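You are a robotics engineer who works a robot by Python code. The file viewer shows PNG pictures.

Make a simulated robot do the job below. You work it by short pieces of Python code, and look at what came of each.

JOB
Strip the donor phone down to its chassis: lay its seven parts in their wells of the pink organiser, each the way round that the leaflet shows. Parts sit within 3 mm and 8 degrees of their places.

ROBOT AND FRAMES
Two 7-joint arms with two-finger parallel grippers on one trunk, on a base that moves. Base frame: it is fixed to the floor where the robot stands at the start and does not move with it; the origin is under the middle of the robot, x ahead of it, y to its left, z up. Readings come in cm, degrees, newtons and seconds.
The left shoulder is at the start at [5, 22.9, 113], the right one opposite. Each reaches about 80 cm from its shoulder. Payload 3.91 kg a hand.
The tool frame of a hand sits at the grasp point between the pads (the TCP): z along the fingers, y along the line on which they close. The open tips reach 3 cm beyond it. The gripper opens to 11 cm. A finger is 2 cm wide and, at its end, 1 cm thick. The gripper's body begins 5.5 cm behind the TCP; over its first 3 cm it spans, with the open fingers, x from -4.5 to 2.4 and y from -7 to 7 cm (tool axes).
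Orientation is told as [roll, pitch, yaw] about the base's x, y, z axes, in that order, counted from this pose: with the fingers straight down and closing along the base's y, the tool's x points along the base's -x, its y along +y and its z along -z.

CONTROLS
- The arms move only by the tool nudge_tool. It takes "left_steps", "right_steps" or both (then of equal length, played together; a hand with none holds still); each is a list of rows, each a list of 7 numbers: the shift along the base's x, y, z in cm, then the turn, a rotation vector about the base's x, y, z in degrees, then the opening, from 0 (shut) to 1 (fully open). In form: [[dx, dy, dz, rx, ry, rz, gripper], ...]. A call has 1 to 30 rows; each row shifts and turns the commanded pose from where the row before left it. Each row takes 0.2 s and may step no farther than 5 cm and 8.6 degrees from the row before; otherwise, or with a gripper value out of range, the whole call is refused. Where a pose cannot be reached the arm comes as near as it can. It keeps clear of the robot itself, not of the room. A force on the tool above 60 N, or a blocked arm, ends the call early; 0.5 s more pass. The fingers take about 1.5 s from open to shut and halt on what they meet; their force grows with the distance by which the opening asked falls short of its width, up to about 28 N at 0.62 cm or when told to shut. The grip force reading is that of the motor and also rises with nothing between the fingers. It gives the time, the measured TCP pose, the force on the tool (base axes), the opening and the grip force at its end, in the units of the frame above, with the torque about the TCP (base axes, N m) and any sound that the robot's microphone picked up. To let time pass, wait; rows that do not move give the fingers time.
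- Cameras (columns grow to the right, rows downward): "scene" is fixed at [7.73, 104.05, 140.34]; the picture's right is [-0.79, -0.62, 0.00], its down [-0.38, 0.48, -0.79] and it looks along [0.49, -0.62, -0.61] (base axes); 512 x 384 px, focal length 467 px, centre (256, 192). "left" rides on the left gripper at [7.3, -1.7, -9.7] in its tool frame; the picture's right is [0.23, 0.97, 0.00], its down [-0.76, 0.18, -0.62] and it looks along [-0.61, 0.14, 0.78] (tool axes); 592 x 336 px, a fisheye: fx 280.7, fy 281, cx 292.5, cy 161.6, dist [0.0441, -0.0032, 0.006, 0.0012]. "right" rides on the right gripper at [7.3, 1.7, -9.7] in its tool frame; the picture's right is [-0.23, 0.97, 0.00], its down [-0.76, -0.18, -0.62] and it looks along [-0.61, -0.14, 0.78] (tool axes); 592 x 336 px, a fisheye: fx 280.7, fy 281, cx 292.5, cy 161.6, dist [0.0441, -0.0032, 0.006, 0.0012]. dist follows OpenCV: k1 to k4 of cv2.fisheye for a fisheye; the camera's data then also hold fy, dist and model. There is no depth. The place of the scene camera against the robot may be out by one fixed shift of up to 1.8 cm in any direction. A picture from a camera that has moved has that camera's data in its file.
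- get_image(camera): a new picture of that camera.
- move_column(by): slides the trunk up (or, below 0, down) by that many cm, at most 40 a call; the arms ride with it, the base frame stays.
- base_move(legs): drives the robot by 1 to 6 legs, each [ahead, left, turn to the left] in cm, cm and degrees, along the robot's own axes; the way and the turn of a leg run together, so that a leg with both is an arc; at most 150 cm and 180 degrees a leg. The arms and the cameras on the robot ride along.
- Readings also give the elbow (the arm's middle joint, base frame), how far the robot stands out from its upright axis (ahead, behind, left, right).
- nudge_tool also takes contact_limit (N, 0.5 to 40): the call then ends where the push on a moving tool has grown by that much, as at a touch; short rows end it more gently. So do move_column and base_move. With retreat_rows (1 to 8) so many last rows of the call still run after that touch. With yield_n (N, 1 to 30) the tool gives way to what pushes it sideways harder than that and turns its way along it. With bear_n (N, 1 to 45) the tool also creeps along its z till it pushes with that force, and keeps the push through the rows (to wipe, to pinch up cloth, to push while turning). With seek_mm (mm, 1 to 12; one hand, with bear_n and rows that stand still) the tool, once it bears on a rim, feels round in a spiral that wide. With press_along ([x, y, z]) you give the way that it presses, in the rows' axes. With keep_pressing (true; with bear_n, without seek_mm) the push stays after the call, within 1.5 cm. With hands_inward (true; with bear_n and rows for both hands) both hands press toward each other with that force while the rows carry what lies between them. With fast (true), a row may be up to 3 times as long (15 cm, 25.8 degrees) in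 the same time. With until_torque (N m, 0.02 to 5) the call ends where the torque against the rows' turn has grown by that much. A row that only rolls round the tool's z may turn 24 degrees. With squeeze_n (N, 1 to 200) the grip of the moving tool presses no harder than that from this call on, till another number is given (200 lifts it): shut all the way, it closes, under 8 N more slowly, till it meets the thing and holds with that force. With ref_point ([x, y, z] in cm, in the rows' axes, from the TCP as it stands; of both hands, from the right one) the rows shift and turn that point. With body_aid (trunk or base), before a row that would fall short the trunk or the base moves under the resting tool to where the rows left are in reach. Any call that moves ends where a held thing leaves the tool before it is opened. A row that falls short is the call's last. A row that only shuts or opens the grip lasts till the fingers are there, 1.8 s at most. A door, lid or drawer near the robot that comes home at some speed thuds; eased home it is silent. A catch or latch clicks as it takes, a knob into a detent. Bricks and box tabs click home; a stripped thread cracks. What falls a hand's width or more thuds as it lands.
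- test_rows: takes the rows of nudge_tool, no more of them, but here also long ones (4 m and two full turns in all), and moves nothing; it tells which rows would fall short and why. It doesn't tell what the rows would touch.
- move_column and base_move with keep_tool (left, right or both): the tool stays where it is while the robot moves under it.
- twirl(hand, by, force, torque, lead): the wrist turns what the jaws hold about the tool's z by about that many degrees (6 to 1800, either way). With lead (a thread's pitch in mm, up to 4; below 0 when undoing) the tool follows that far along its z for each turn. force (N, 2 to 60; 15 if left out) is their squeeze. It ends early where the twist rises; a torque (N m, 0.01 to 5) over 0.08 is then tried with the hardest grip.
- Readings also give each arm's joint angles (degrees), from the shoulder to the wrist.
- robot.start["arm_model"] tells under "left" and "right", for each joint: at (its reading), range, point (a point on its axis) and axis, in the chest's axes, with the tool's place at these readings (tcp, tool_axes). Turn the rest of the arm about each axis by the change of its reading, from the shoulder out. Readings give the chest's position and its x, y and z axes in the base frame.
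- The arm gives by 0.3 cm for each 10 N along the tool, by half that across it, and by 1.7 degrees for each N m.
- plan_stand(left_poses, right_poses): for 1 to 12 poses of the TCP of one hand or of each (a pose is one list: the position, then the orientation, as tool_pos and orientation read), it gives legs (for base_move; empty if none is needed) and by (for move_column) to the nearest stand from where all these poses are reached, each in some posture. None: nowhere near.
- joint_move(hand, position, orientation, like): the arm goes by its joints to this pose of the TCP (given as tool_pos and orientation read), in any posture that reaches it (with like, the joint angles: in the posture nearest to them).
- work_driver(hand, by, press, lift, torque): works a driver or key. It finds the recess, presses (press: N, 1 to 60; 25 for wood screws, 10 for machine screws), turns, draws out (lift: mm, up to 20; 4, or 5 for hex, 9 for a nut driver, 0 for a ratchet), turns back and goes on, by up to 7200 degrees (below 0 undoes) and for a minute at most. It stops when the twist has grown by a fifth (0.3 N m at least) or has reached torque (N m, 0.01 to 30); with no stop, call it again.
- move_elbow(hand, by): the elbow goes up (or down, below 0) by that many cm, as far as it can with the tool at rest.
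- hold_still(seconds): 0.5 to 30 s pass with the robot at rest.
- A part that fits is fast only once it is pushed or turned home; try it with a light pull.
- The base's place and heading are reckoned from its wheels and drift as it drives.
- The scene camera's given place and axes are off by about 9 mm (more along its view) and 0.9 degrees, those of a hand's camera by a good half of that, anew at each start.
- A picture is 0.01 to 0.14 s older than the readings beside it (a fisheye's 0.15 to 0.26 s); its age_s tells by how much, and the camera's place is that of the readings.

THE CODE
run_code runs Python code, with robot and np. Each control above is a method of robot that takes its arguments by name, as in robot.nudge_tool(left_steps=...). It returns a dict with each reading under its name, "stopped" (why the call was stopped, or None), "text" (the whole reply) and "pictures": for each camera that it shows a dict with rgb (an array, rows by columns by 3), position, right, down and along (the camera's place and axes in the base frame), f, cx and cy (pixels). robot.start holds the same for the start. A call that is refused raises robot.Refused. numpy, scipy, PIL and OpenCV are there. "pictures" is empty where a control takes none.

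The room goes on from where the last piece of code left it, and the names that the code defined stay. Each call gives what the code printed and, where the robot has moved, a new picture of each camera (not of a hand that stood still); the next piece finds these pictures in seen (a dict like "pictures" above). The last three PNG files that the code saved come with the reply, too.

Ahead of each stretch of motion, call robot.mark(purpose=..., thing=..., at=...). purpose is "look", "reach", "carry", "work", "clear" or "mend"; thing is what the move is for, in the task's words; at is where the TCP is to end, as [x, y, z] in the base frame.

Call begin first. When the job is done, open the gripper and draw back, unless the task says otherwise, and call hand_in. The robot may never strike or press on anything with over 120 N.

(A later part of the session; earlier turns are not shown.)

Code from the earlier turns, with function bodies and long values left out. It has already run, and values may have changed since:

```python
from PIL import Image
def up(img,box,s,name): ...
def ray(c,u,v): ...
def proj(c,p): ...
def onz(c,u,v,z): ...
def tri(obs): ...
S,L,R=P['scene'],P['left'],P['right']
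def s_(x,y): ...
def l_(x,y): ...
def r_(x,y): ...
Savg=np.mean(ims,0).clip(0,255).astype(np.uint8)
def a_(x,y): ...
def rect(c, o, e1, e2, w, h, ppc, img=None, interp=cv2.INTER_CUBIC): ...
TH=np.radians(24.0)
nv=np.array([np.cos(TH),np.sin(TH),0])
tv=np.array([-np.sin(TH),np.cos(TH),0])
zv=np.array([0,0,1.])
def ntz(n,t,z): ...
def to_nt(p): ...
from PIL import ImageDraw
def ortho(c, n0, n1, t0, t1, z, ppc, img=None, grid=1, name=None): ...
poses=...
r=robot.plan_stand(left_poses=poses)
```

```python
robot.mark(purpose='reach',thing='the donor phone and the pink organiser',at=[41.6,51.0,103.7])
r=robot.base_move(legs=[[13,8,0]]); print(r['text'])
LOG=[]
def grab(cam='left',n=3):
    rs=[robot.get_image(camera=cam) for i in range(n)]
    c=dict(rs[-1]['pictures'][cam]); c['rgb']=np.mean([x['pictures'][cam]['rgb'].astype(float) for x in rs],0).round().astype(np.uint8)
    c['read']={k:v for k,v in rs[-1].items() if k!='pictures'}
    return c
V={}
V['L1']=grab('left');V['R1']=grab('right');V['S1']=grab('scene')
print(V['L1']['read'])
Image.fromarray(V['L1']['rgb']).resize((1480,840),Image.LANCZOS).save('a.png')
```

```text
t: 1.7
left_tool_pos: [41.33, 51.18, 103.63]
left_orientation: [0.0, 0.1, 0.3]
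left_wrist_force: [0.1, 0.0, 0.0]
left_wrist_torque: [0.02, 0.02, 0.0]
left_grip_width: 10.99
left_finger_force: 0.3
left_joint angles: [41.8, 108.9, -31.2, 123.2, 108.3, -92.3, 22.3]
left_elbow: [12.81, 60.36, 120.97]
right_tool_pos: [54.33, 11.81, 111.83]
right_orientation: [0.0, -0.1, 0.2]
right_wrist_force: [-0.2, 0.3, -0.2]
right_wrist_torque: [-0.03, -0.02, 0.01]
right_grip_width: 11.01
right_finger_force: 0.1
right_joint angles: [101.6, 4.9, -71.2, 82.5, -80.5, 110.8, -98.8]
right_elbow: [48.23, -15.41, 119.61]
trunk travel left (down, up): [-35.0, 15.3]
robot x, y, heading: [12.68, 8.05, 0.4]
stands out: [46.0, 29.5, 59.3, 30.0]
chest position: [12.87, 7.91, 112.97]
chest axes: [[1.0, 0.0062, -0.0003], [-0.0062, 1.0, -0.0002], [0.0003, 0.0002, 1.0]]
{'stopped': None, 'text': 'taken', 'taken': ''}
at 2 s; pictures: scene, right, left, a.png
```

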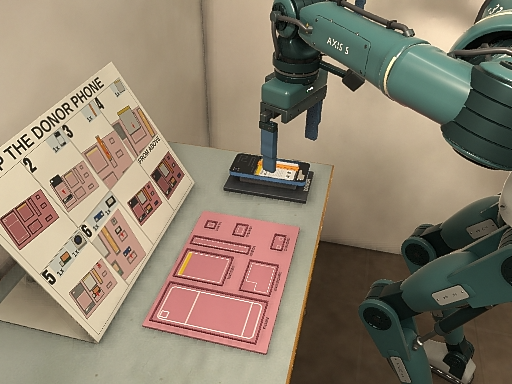

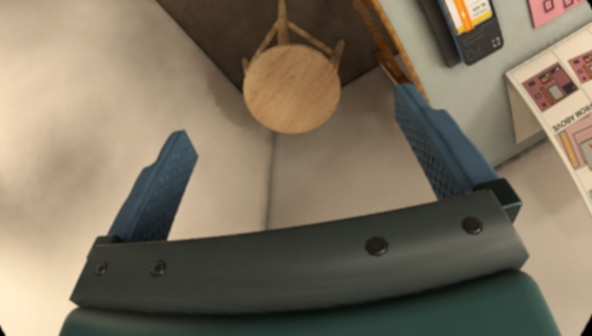

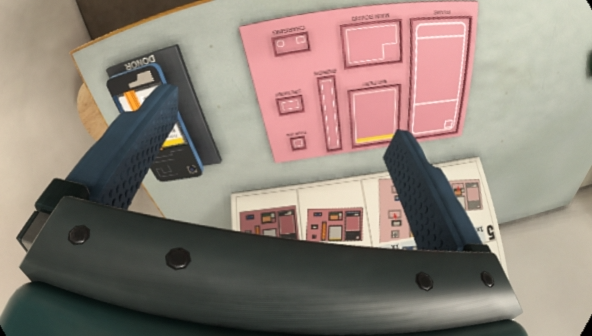

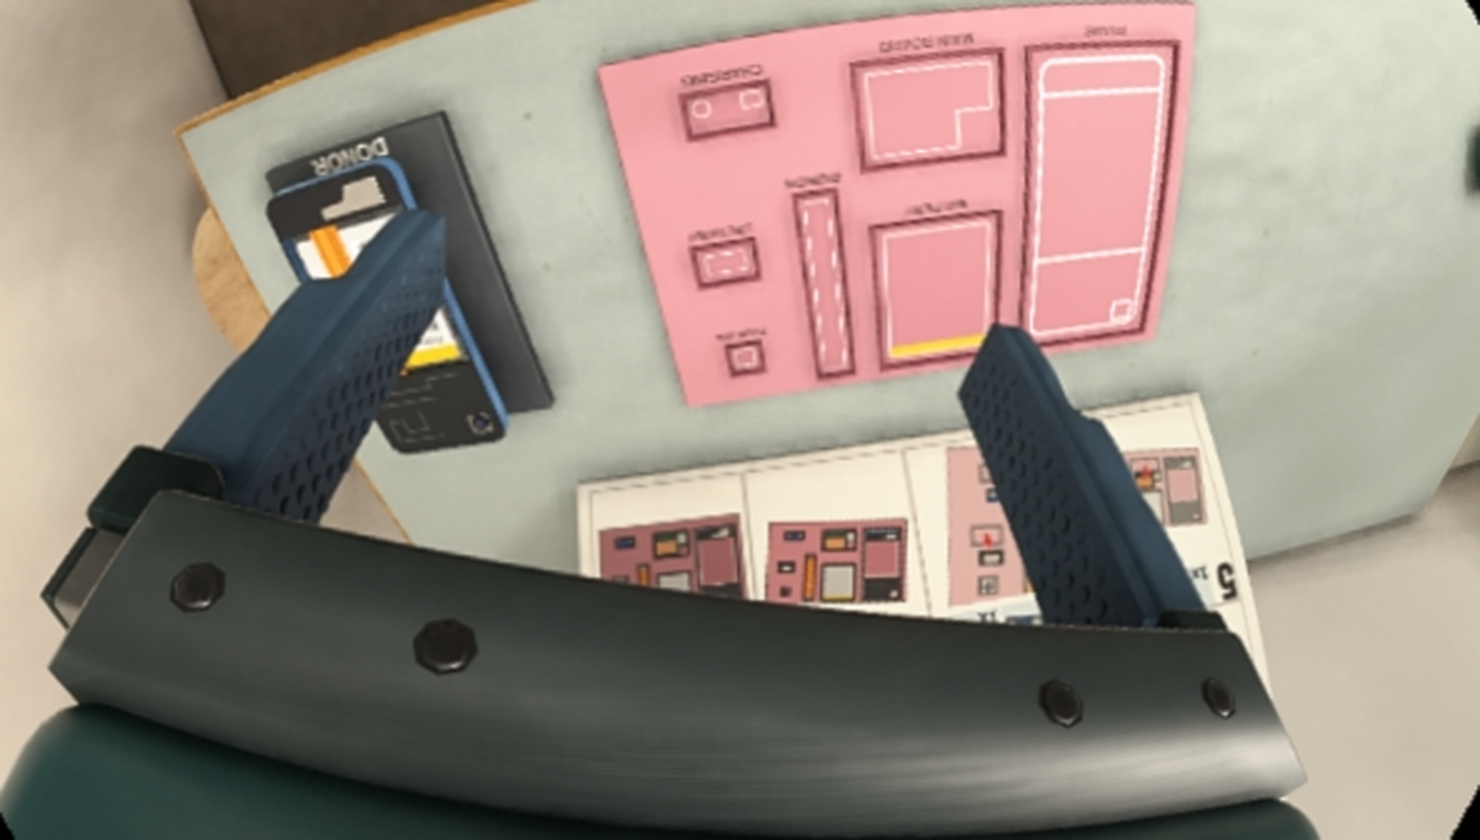

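```python
from scipy.spatial.transform import Rotation as Rot
from scipy.interpolate import CubicSpline, PchipInterpolator
R0=np.diag([-1.,1.,-1.])
def Rof(o): return Rot.from_euler('xyz',o,degrees=True)   # rotation from the reference pose
LAST=r
def pose(rr=None):
    rr=rr or LAST
    return np.array(rr['left_tool_pos'],float),Rof(rr['left_orientation'])
GR=[1.0]
def brief(rr):
    p,_=pose(rr)
    print('t',rr['t'],'stop',rr['stopped'],'ntz',to_nt(p).round(2),'ori',rr['left_orientation'],'F',rr['left_wrist_force'],'T',rr['left_wrist_torque'],'w',rr['left_grip_width'],'ff',rr['left_finger_force'])
    for l in rr['text'].split('\n'):
        if not l.startswith(('t:','left_tool','left_ori','left_wrist','left_grip','left_finger','right_','trunk','robot x','stands','chest','left_elbow')): print('   ',l)
def rows_to(way,ori=None,grip=None,step=3.5,rstep=6.5,nmin=2,start=None,gspan=(0,1)):
    """way: list of points (base frame); smooth path from the present pose"""
    p0,Ra=start or pose()
    pts=np.array([p0]+[np.asarray(w,float) for w in way])
    seg=np.linalg.norm(np.diff(pts,axis=0),axis=1); s=np.r_[0,np.cumsum(np.maximum(seg,1e-6))]
    f=PchipInterpolator(s,pts,axis=0) if len(pts)>2 else (lambda x: pts[0]+np.outer(x/s[-1],pts[1]-pts[0]))
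    rv=np.zeros(3) if ori is None else (Rof(ori)*Ra.inv()).as_rotvec(degrees=True)
    n=int(max(nmin,np.ceil(1.3*s[-1]/step),np.ceil(1.3*np.linalg.norm(rv)/rstep)))
    x=np.linspace(0,1,n+1); e=0.4*x+0.6*(3*x**2-2*x**3)
    Q=f(e*s[-1]); g0=GR[0]; g1=g0 if grip is None else grip
    rows=[]
    for i in range(n):
        a=np.clip((x[i+1]-gspan[0])/(gspan[1]-gspan[0]),0,1)
        rows.append([*map(float,Q[i+1]-Q[i]),*map(float,rv*(e[i+1]-e[i])),float(g0+(g1-g0)*a)])
    return rows
def run(rows,**kw):
    global LAST
    rr=robot.nudge_tool(left_steps=rows,**kw); LAST=rr; GR[0]=rows[-1][6]; LOG.append({k:v for k,v in rr.items() if k!='pictures'}); brief(rr); return rr
def snap(name,cam='left',n=3):
    c=grab(cam,n); c['read']={k:v for k,v in LAST.items() if k!='pictures'}; V[name]=c; return c
def big(c,name,box=(0,0,592,260),s=2.6,rot=True):
    im=Image.fromarray(c['rgb']).crop(box); im=im.resize((int(im.width*s),int(im.height*s)),Image.LANCZOS)
    im.save(name)
V['L1']['read']={k:v for k,v in r.items() if k!='pictures'}
V['L0']=dict(L); V['L0']['read']={k:v for k,v in robot.start.items() if k!='pictures'}
tg=ntz(62.5,11,94)
rows=rows_to([tg],[0,0,24],0.85)
print(robot.test_rows(left_steps=rows)['text'])
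robot.mark(purpose='reach',thing='the frame of the donor phone',at=list(map(float,tg)))
run(rows)
c=snap('L2'); big(c,'a.png')
```

```text
every row is in reach
t 4.1 stop None ntz [62.08 10.84 94.03] ori [-0.2, 0.0, 24.5] F [0.8, -0.6, -0.3] T [0.0, 0.01, 0.01] w 9.38 ff 0.0
    left_joint angles: [59.1, 59.6, -53.1, 117.9, 81.0, -105.2, 76.2]
    left joints allow a turn about the tool's z of: [240.0, -90.0]
at 4 s; pictures: scene, left, a.png
```

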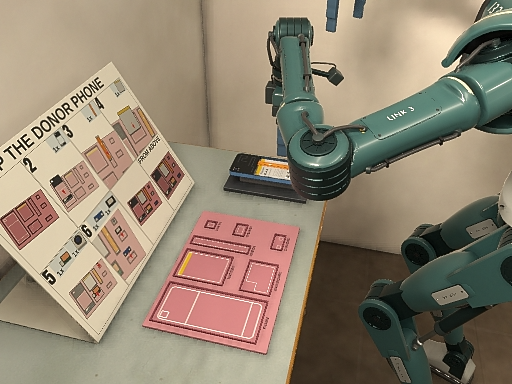

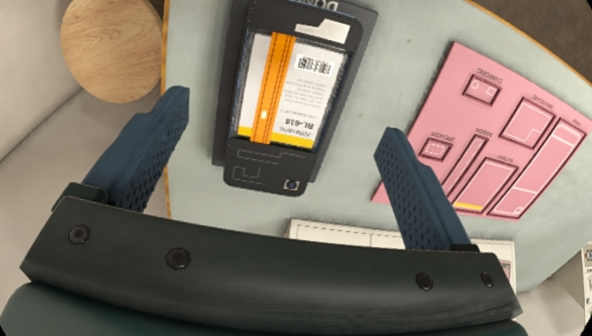

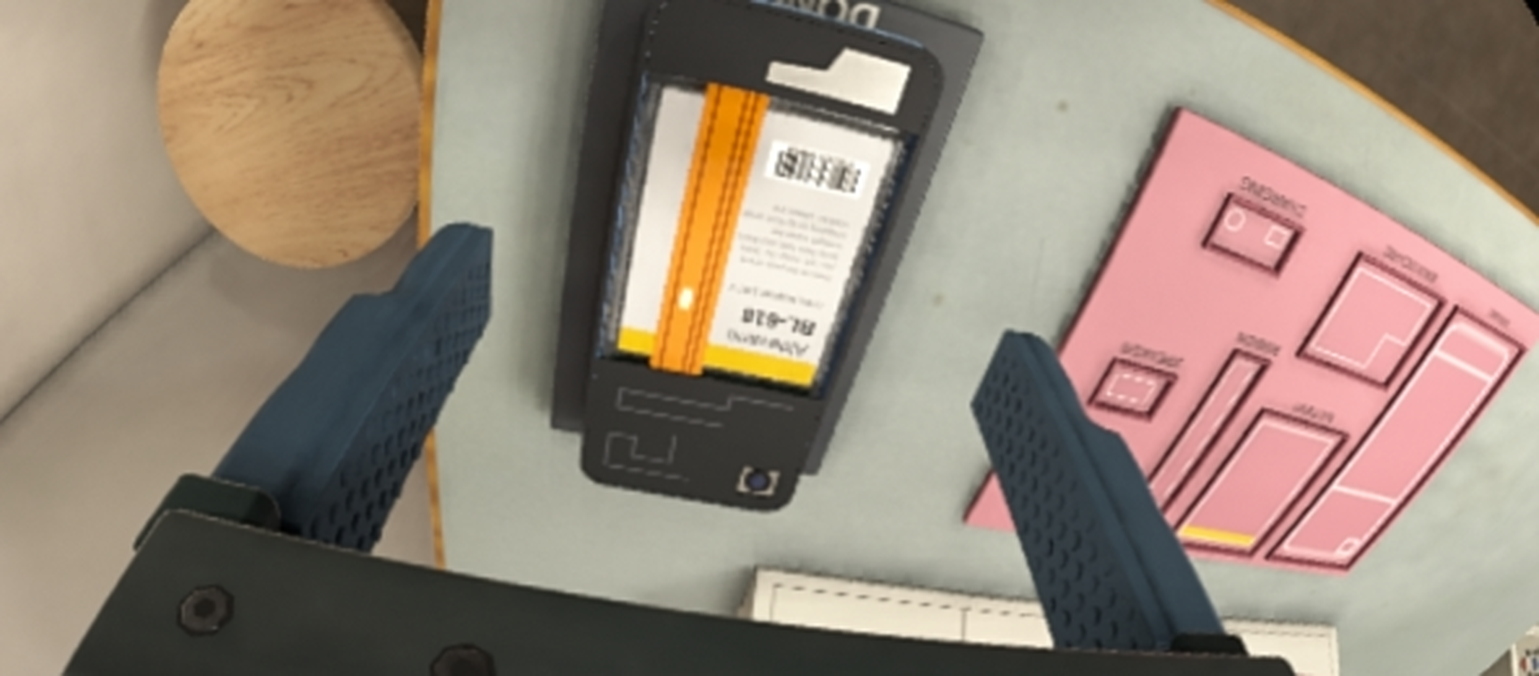

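```python
def tool2base(rd,q):
    p,Rr=pose(rd); return p+Rr.apply(np.asarray(q,float)@R0)
for k in ['L0','L1','L2']:
    c=V[k]; p,Rr=pose(c['read']); M=Rr.as_matrix()@R0
    print(k,(M.T@(c['position']-p)).round(2),(M.T@c['right']).round(4),(M.T@c['down']).round(4),(M.T@c['along']).round(4))
def zoom(c,box,s,name=None,pts=None,tick=5):
    im=Image.fromarray(c['rgb']).crop(box); im=im.resize((int(im.width*s),int(im.height*s)),Image.BICUBIC)
    d=ImageDraw.Draw(im)
    for u in range(int(np.ceil(box[0]/tick)*tick),box[2],tick):
        x=(u+.5-box[0])*s; d.line([(x,0),(x,8)],fill=(255,0,0))
        if u%(2*tick)==0: d.text((x-8,9),str(u),fill=(255,0,0))
    for v in range(int(np.ceil(box[1]/tick)*tick),box[3],tick):
        y=(v+.5-box[1])*s; d.line([(0,y),(8,y)],fill=(255,0,0))
        if v%(2*tick)==0: d.text((10,y-5),str(v),fill=(255,0,0))
    if pts is not None:
        for u,v in pts:
            x=(u+.5-box[0])*s;y=(v+.5-box[1])*s; d.ellipse([x-2,y-2,x+2,y+2],outline=(0,255,0))
    if name: im.save(name)
    return im
def hcat(ims,name):
    W=sum(i.width for i in ims);H=max(i.height for i in ims);o=Image.new('RGB',(W,H));x=0
    for i in ims: o.paste(i,(x,0));x+=i.width
    o.save(name)
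c=V['L2'];w=c['read']['left_grip_width']
fp=[proj(c,tool2base(c['read'],[x,s*(w/2+dy),3])) for s in(-1,1) for x,dy in[(1,0),(-1,0),(1,1)]]
print(np.round(fp,1))
hcat([zoom(c,(140,70,210,150),10,pts=fp),zoom(c,(360,110,430,190),10,pts=fp)],'a.png')
ortho(c,56,78,3,19,83.6,55,None,1,'b.png')
```

```text
L0 [ 7.13 -1.76 -9.76] [0.2264 0.974  0.0022] [-0.7618  0.1786 -0.6228] [-0.6069  0.1393  0.7824]
L1 [ 7.3  -1.95 -9.77] [ 2.282e-01  9.736e-01 -2.000e-04] [-0.7609  0.1783 -0.6239] [-0.6075  0.1424  0.7814]
L2 [ 7.23 -1.66 -9.74] [ 0.2239  0.9746 -0.0013] [-0.7637  0.1747 -0.6216] [-0.6055  0.1402  0.7834]
[[205.1  87.5]
 [203.  121.2]
 [186.2  84.4]
 [381.  123.5]
 [367.6 152.4]
 [396.9 127.4]]
at 4 s; pictures: a.png, b.png
```

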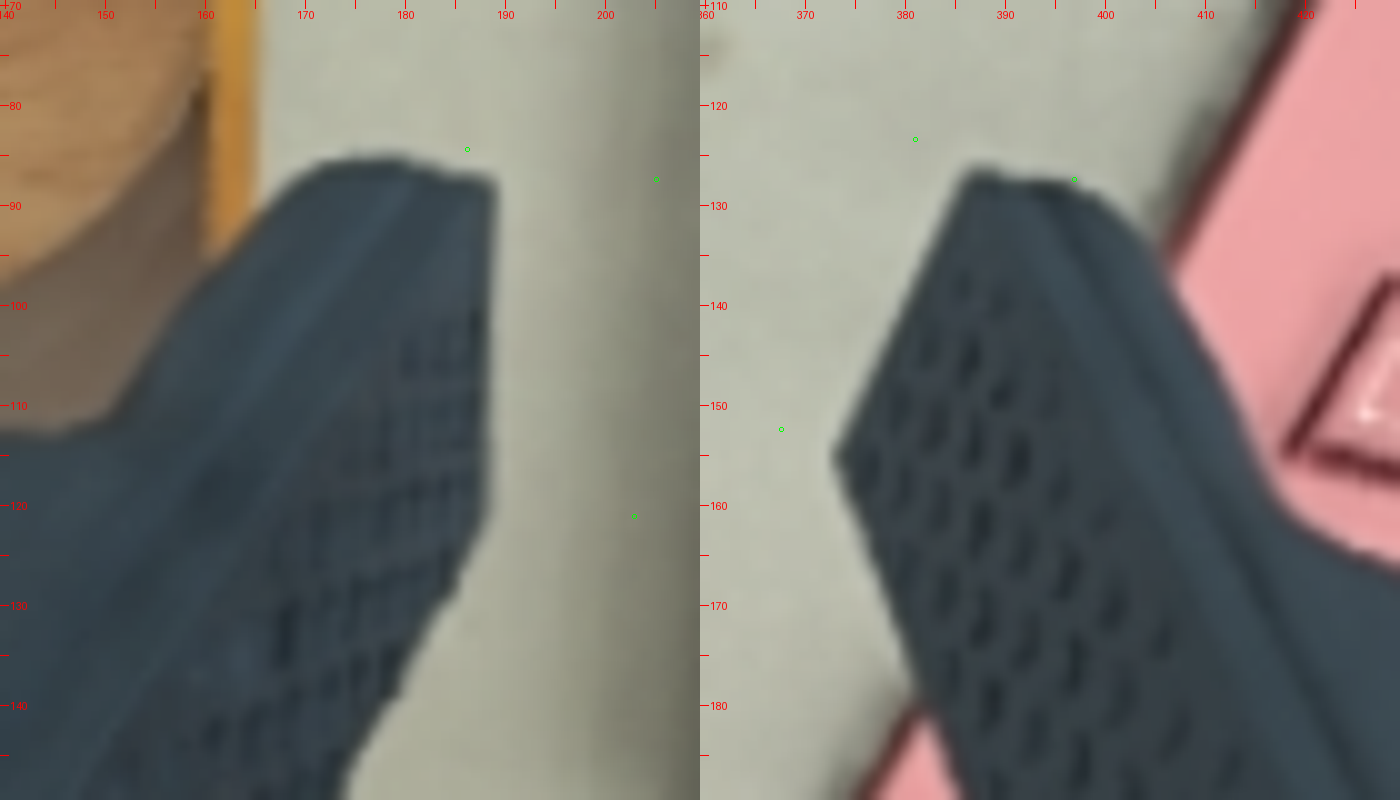

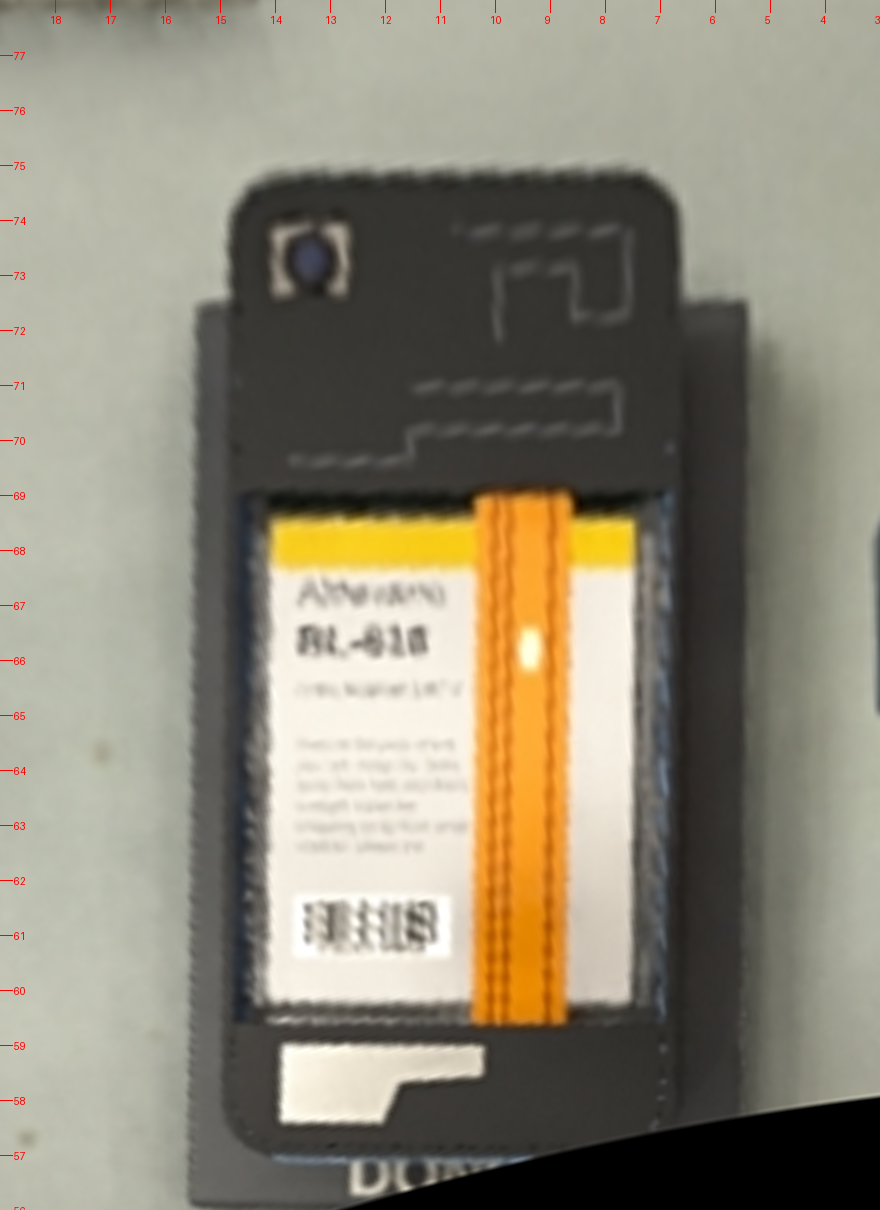

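```python
c=V['L1'];w=c['read']['left_grip_width']
fp=[proj(c,tool2base(c['read'],[x,s*(w/2+dy),3])) for s in(-1,1) for x,dy in[(1,0),(-1,0),(1,1)]]
print(np.round(fp,1))
c0=V['L0']
hcat([zoom(c0,(130,70,200,150),10,pts=fp),zoom(c0,(370,110,440,190),10,pts=fp)],'a.png')
hcat([zoom(V['L0'],(160,130,270,240),7),zoom(V['L1'],(100,40,225,190),6)],'b.png')
zoom(V['L2'],(200,0,390,205),6,'c.png')
c2=grab('left',1); print(c2['position'],V['L2']['position'],c2['age_s'],np.abs(c2['rgb'].astype(float)-V['L2']['rgb']).mean())
```

```text
[[195.1  85.7]
 [193.5 119.3]
 [176.5  82.7]
 [397.3 128.3]
 [383.1 156.1]
 [412.3 132.1]]
[ 46.4   30.67 103.78] [ 46.4   30.67 103.78] 0.22 6.076415701415701
at 4 s; pictures: a.png, b.png, c.png
```

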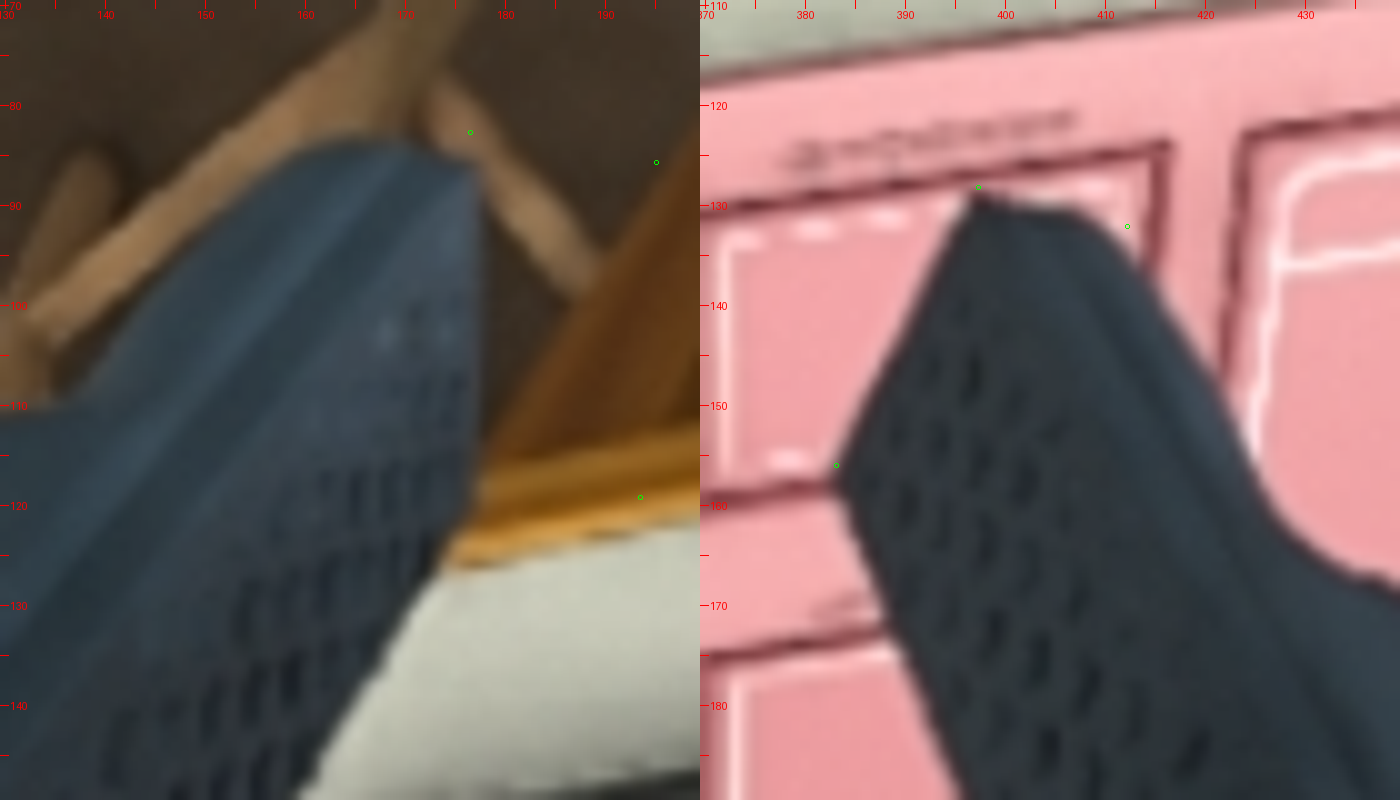

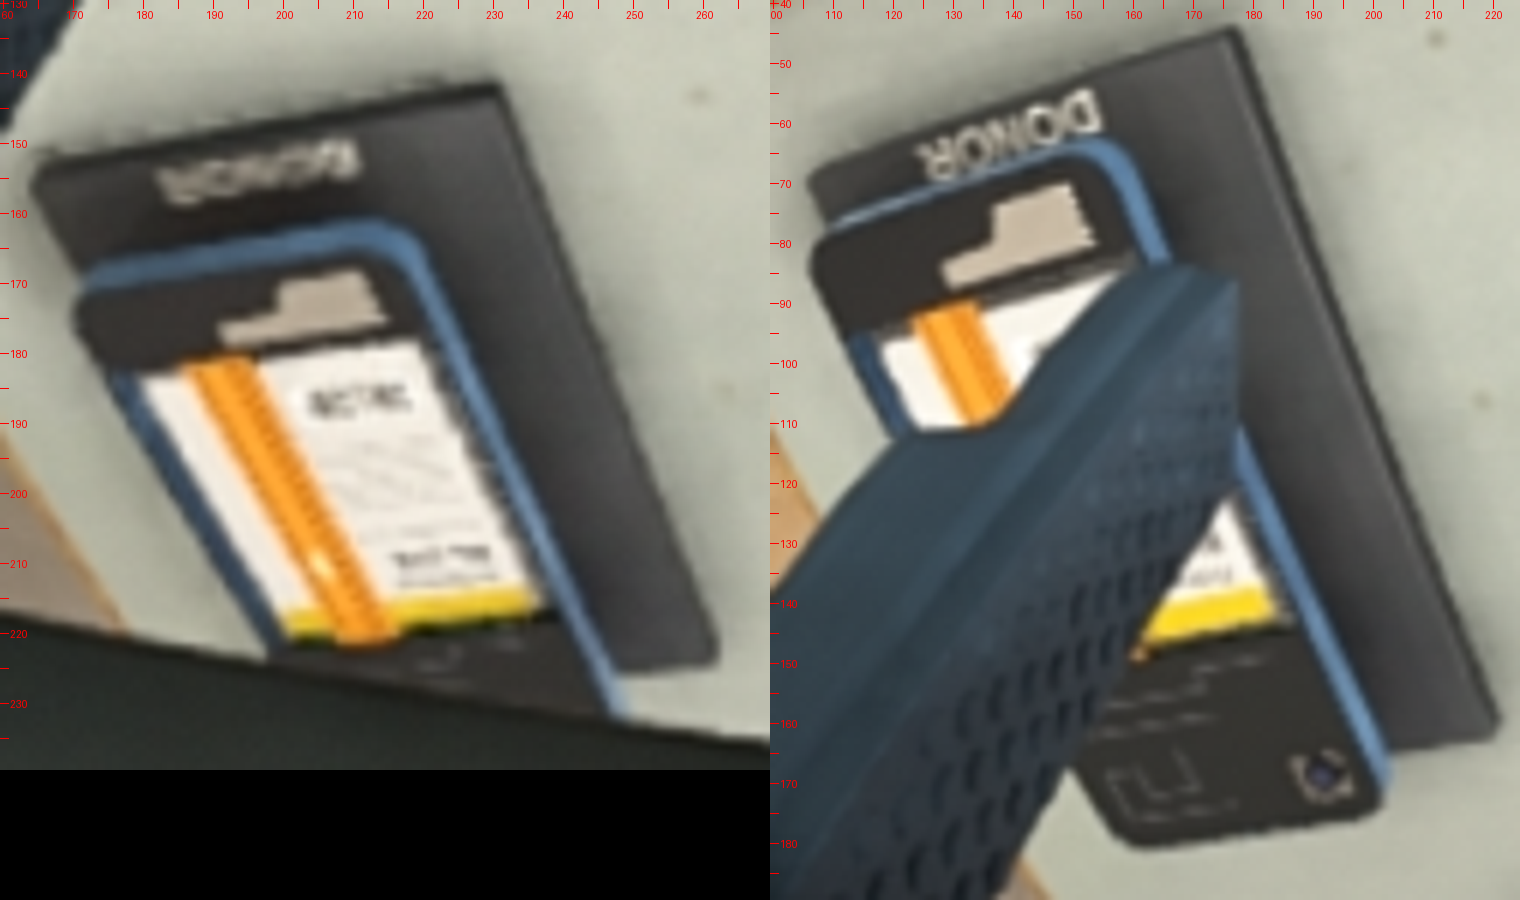

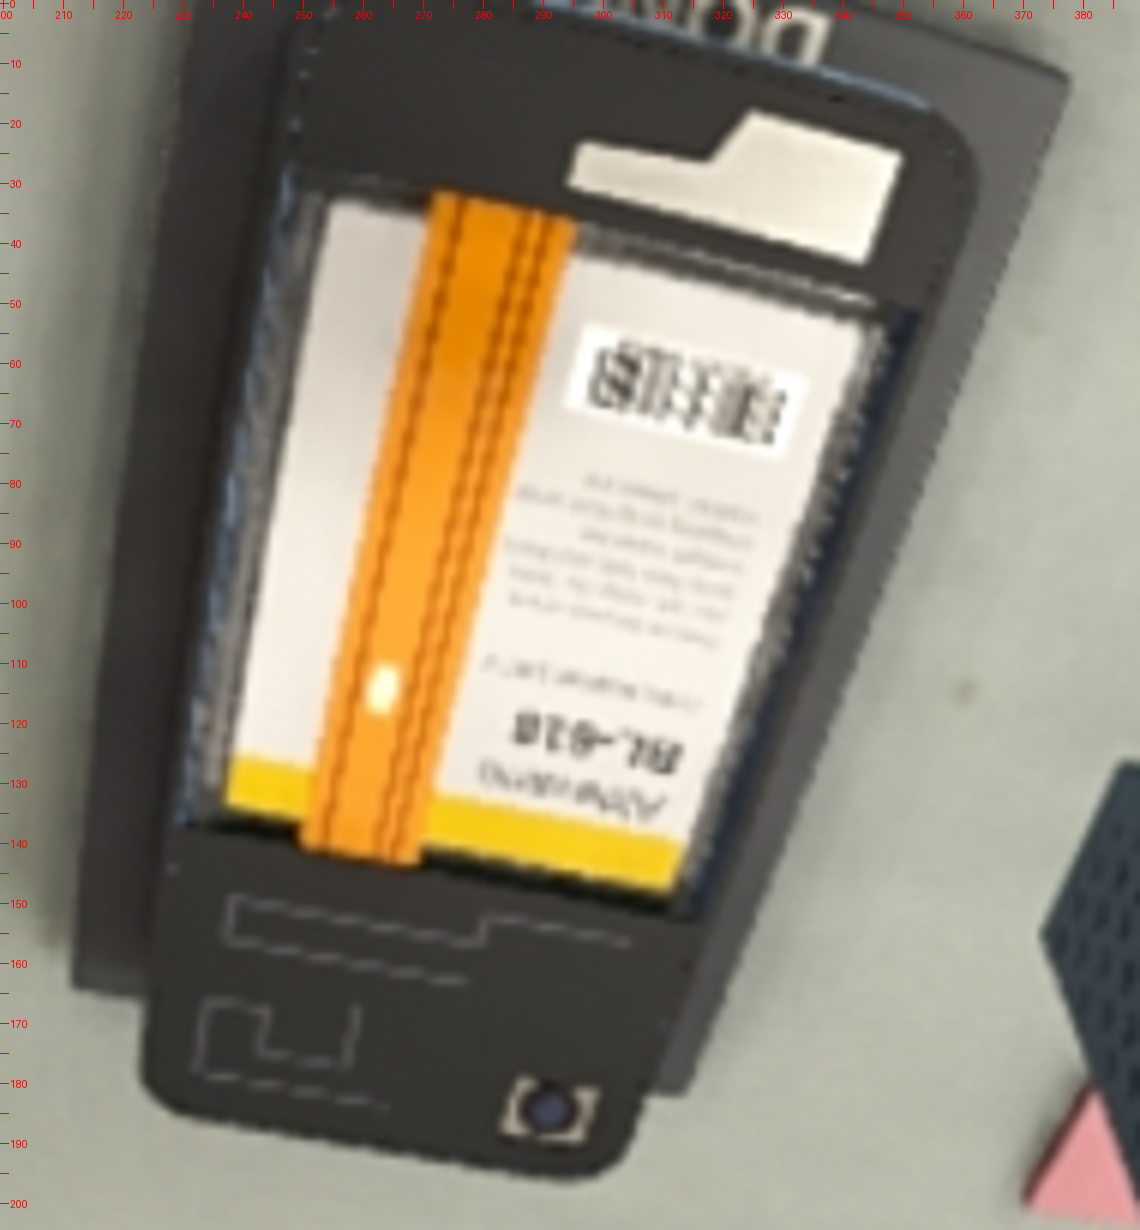

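```python
c3=grab('left',3)
hcat([zoom(c3,(140,70,210,150),10),zoom(c3,(360,110,430,190),10)],'a.png')
d=c3['rgb'].astype(float)-V['L2']['rgb']; print(d.mean((0,1)),np.abs(d).mean())
Image.fromarray((128+3*d).clip(0,255).astype(np.uint8)).resize((1184,672)).save('b.png')
```

```text
[3.06155486 2.89428491 2.62398448] 2.8653843575718576
at 4 s; pictures: a.png, b.png
```

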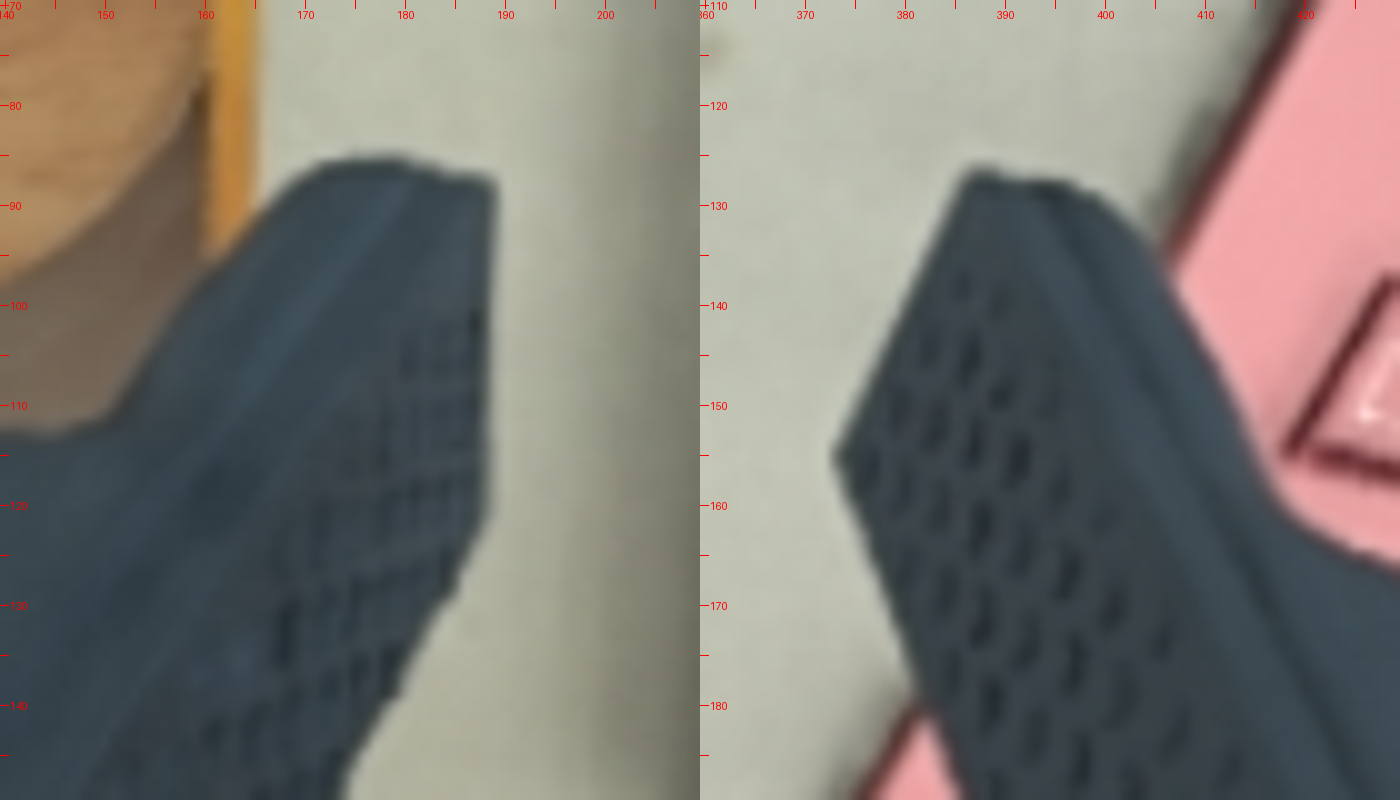

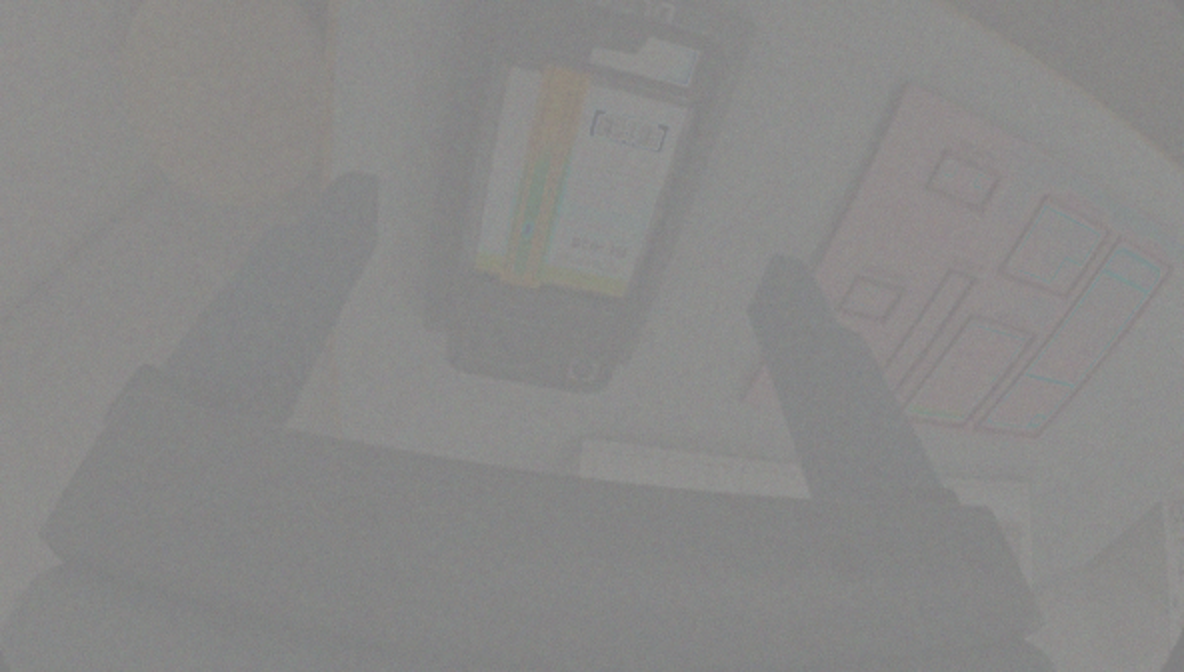

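```python
OBS={
'sA':{'L2':(350.0,25.3),'L1':(149.5,69.8),'L0':(211.2,167.9)},
'sB':{'L2':(343.5,43.7),'L1':(153.7,80),'L0':(215.2,175.5)},
'sC':{'L2':(294.0,30.3),'L1':(129.5,87.8),'L0':(191.9,179.1)},
'sD':{'L2':(296.0,23.2),'L1':(128,83.7),'L0':(190.5,175.8)},
'lens':{'L2':(291.0,184.5),'L1':(191.5,168.8)},
'yFL':{'L2':(311.5,148),'L1':(184,142),'L0':(236.2,216.6)},
'yFR':{'L2':(236.8,133.5),'L0':(200.9,220.5)},
'standNL':{'L2':(377.8,12.5),'L1':(175.8,45)},
'spot1':{'L2':(360.3,114.5),'L1':(218.3,106.3),'L0':(263.5,185.5)},
'spot2':{'L2':(408,40.3),'L1':(210.7,46),'L0':(259.4,143.2)},
}
for k,o in OBS.items():
    p,e=tri([(V[v],*uv) for v,uv in o.items()]); print(k,to_nt(p).round(2),e)
zoom(V['L1'],(230,0,490,170),6,'a.png',tick=10)
zoom(V['L2'],(365,30,592,230),6,'b.png',tick=10)
zoom(V['L0'],(275,95,495,235),7,'c.png',tick=10)
```

```text
sA [57.47 13.62 85.07] [array([0.4, 1.4]), array([-0.2,  0. ]), array([-0.4, -0.6])]
sB [58.81 13.63 85.07] [array([0.9, 1.6]), array([0.1, 0.3]), array([-0.8, -0.8])]
sC [58.73 10.16 85.28] [array([0.4, 1.6]), array([-0.4, -0. ]), array([-0.2, -0.6])]
sD [58.22 10.15 85.19] [array([0.2, 1.1]), array([-0.3, -0. ]), array([-0.1, -0.4])]
lens [72.1  13.07 84.89] [array([-0.2,  0.3]), array([ 0. , -0.2])]
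yFL [67.73 13.82 84.95] [array([0.2, 1.1]), array([-0.3,  0.3]), array([-0.1, -0.8])]
yFR [67.6   7.62 85.18] [array([0.5, 1.4]), array([-0.4, -0.6])]
standNL [56.24 16.16 81.59] [array([-0.1,  0.2]), array([-0. , -0.1])]
spot1 [65.79 18.39 80.64] [array([0.5, 1.4]), array([0.1, 0.2]), array([-0.6, -0.9])]
spot2 [57.73 19.93 80.62] [array([0.4, 1.2]), array([-0.3,  0.2]), array([-0.3, -0.7])]
at 4 s; pictures: a.png, b.png, c.png
```

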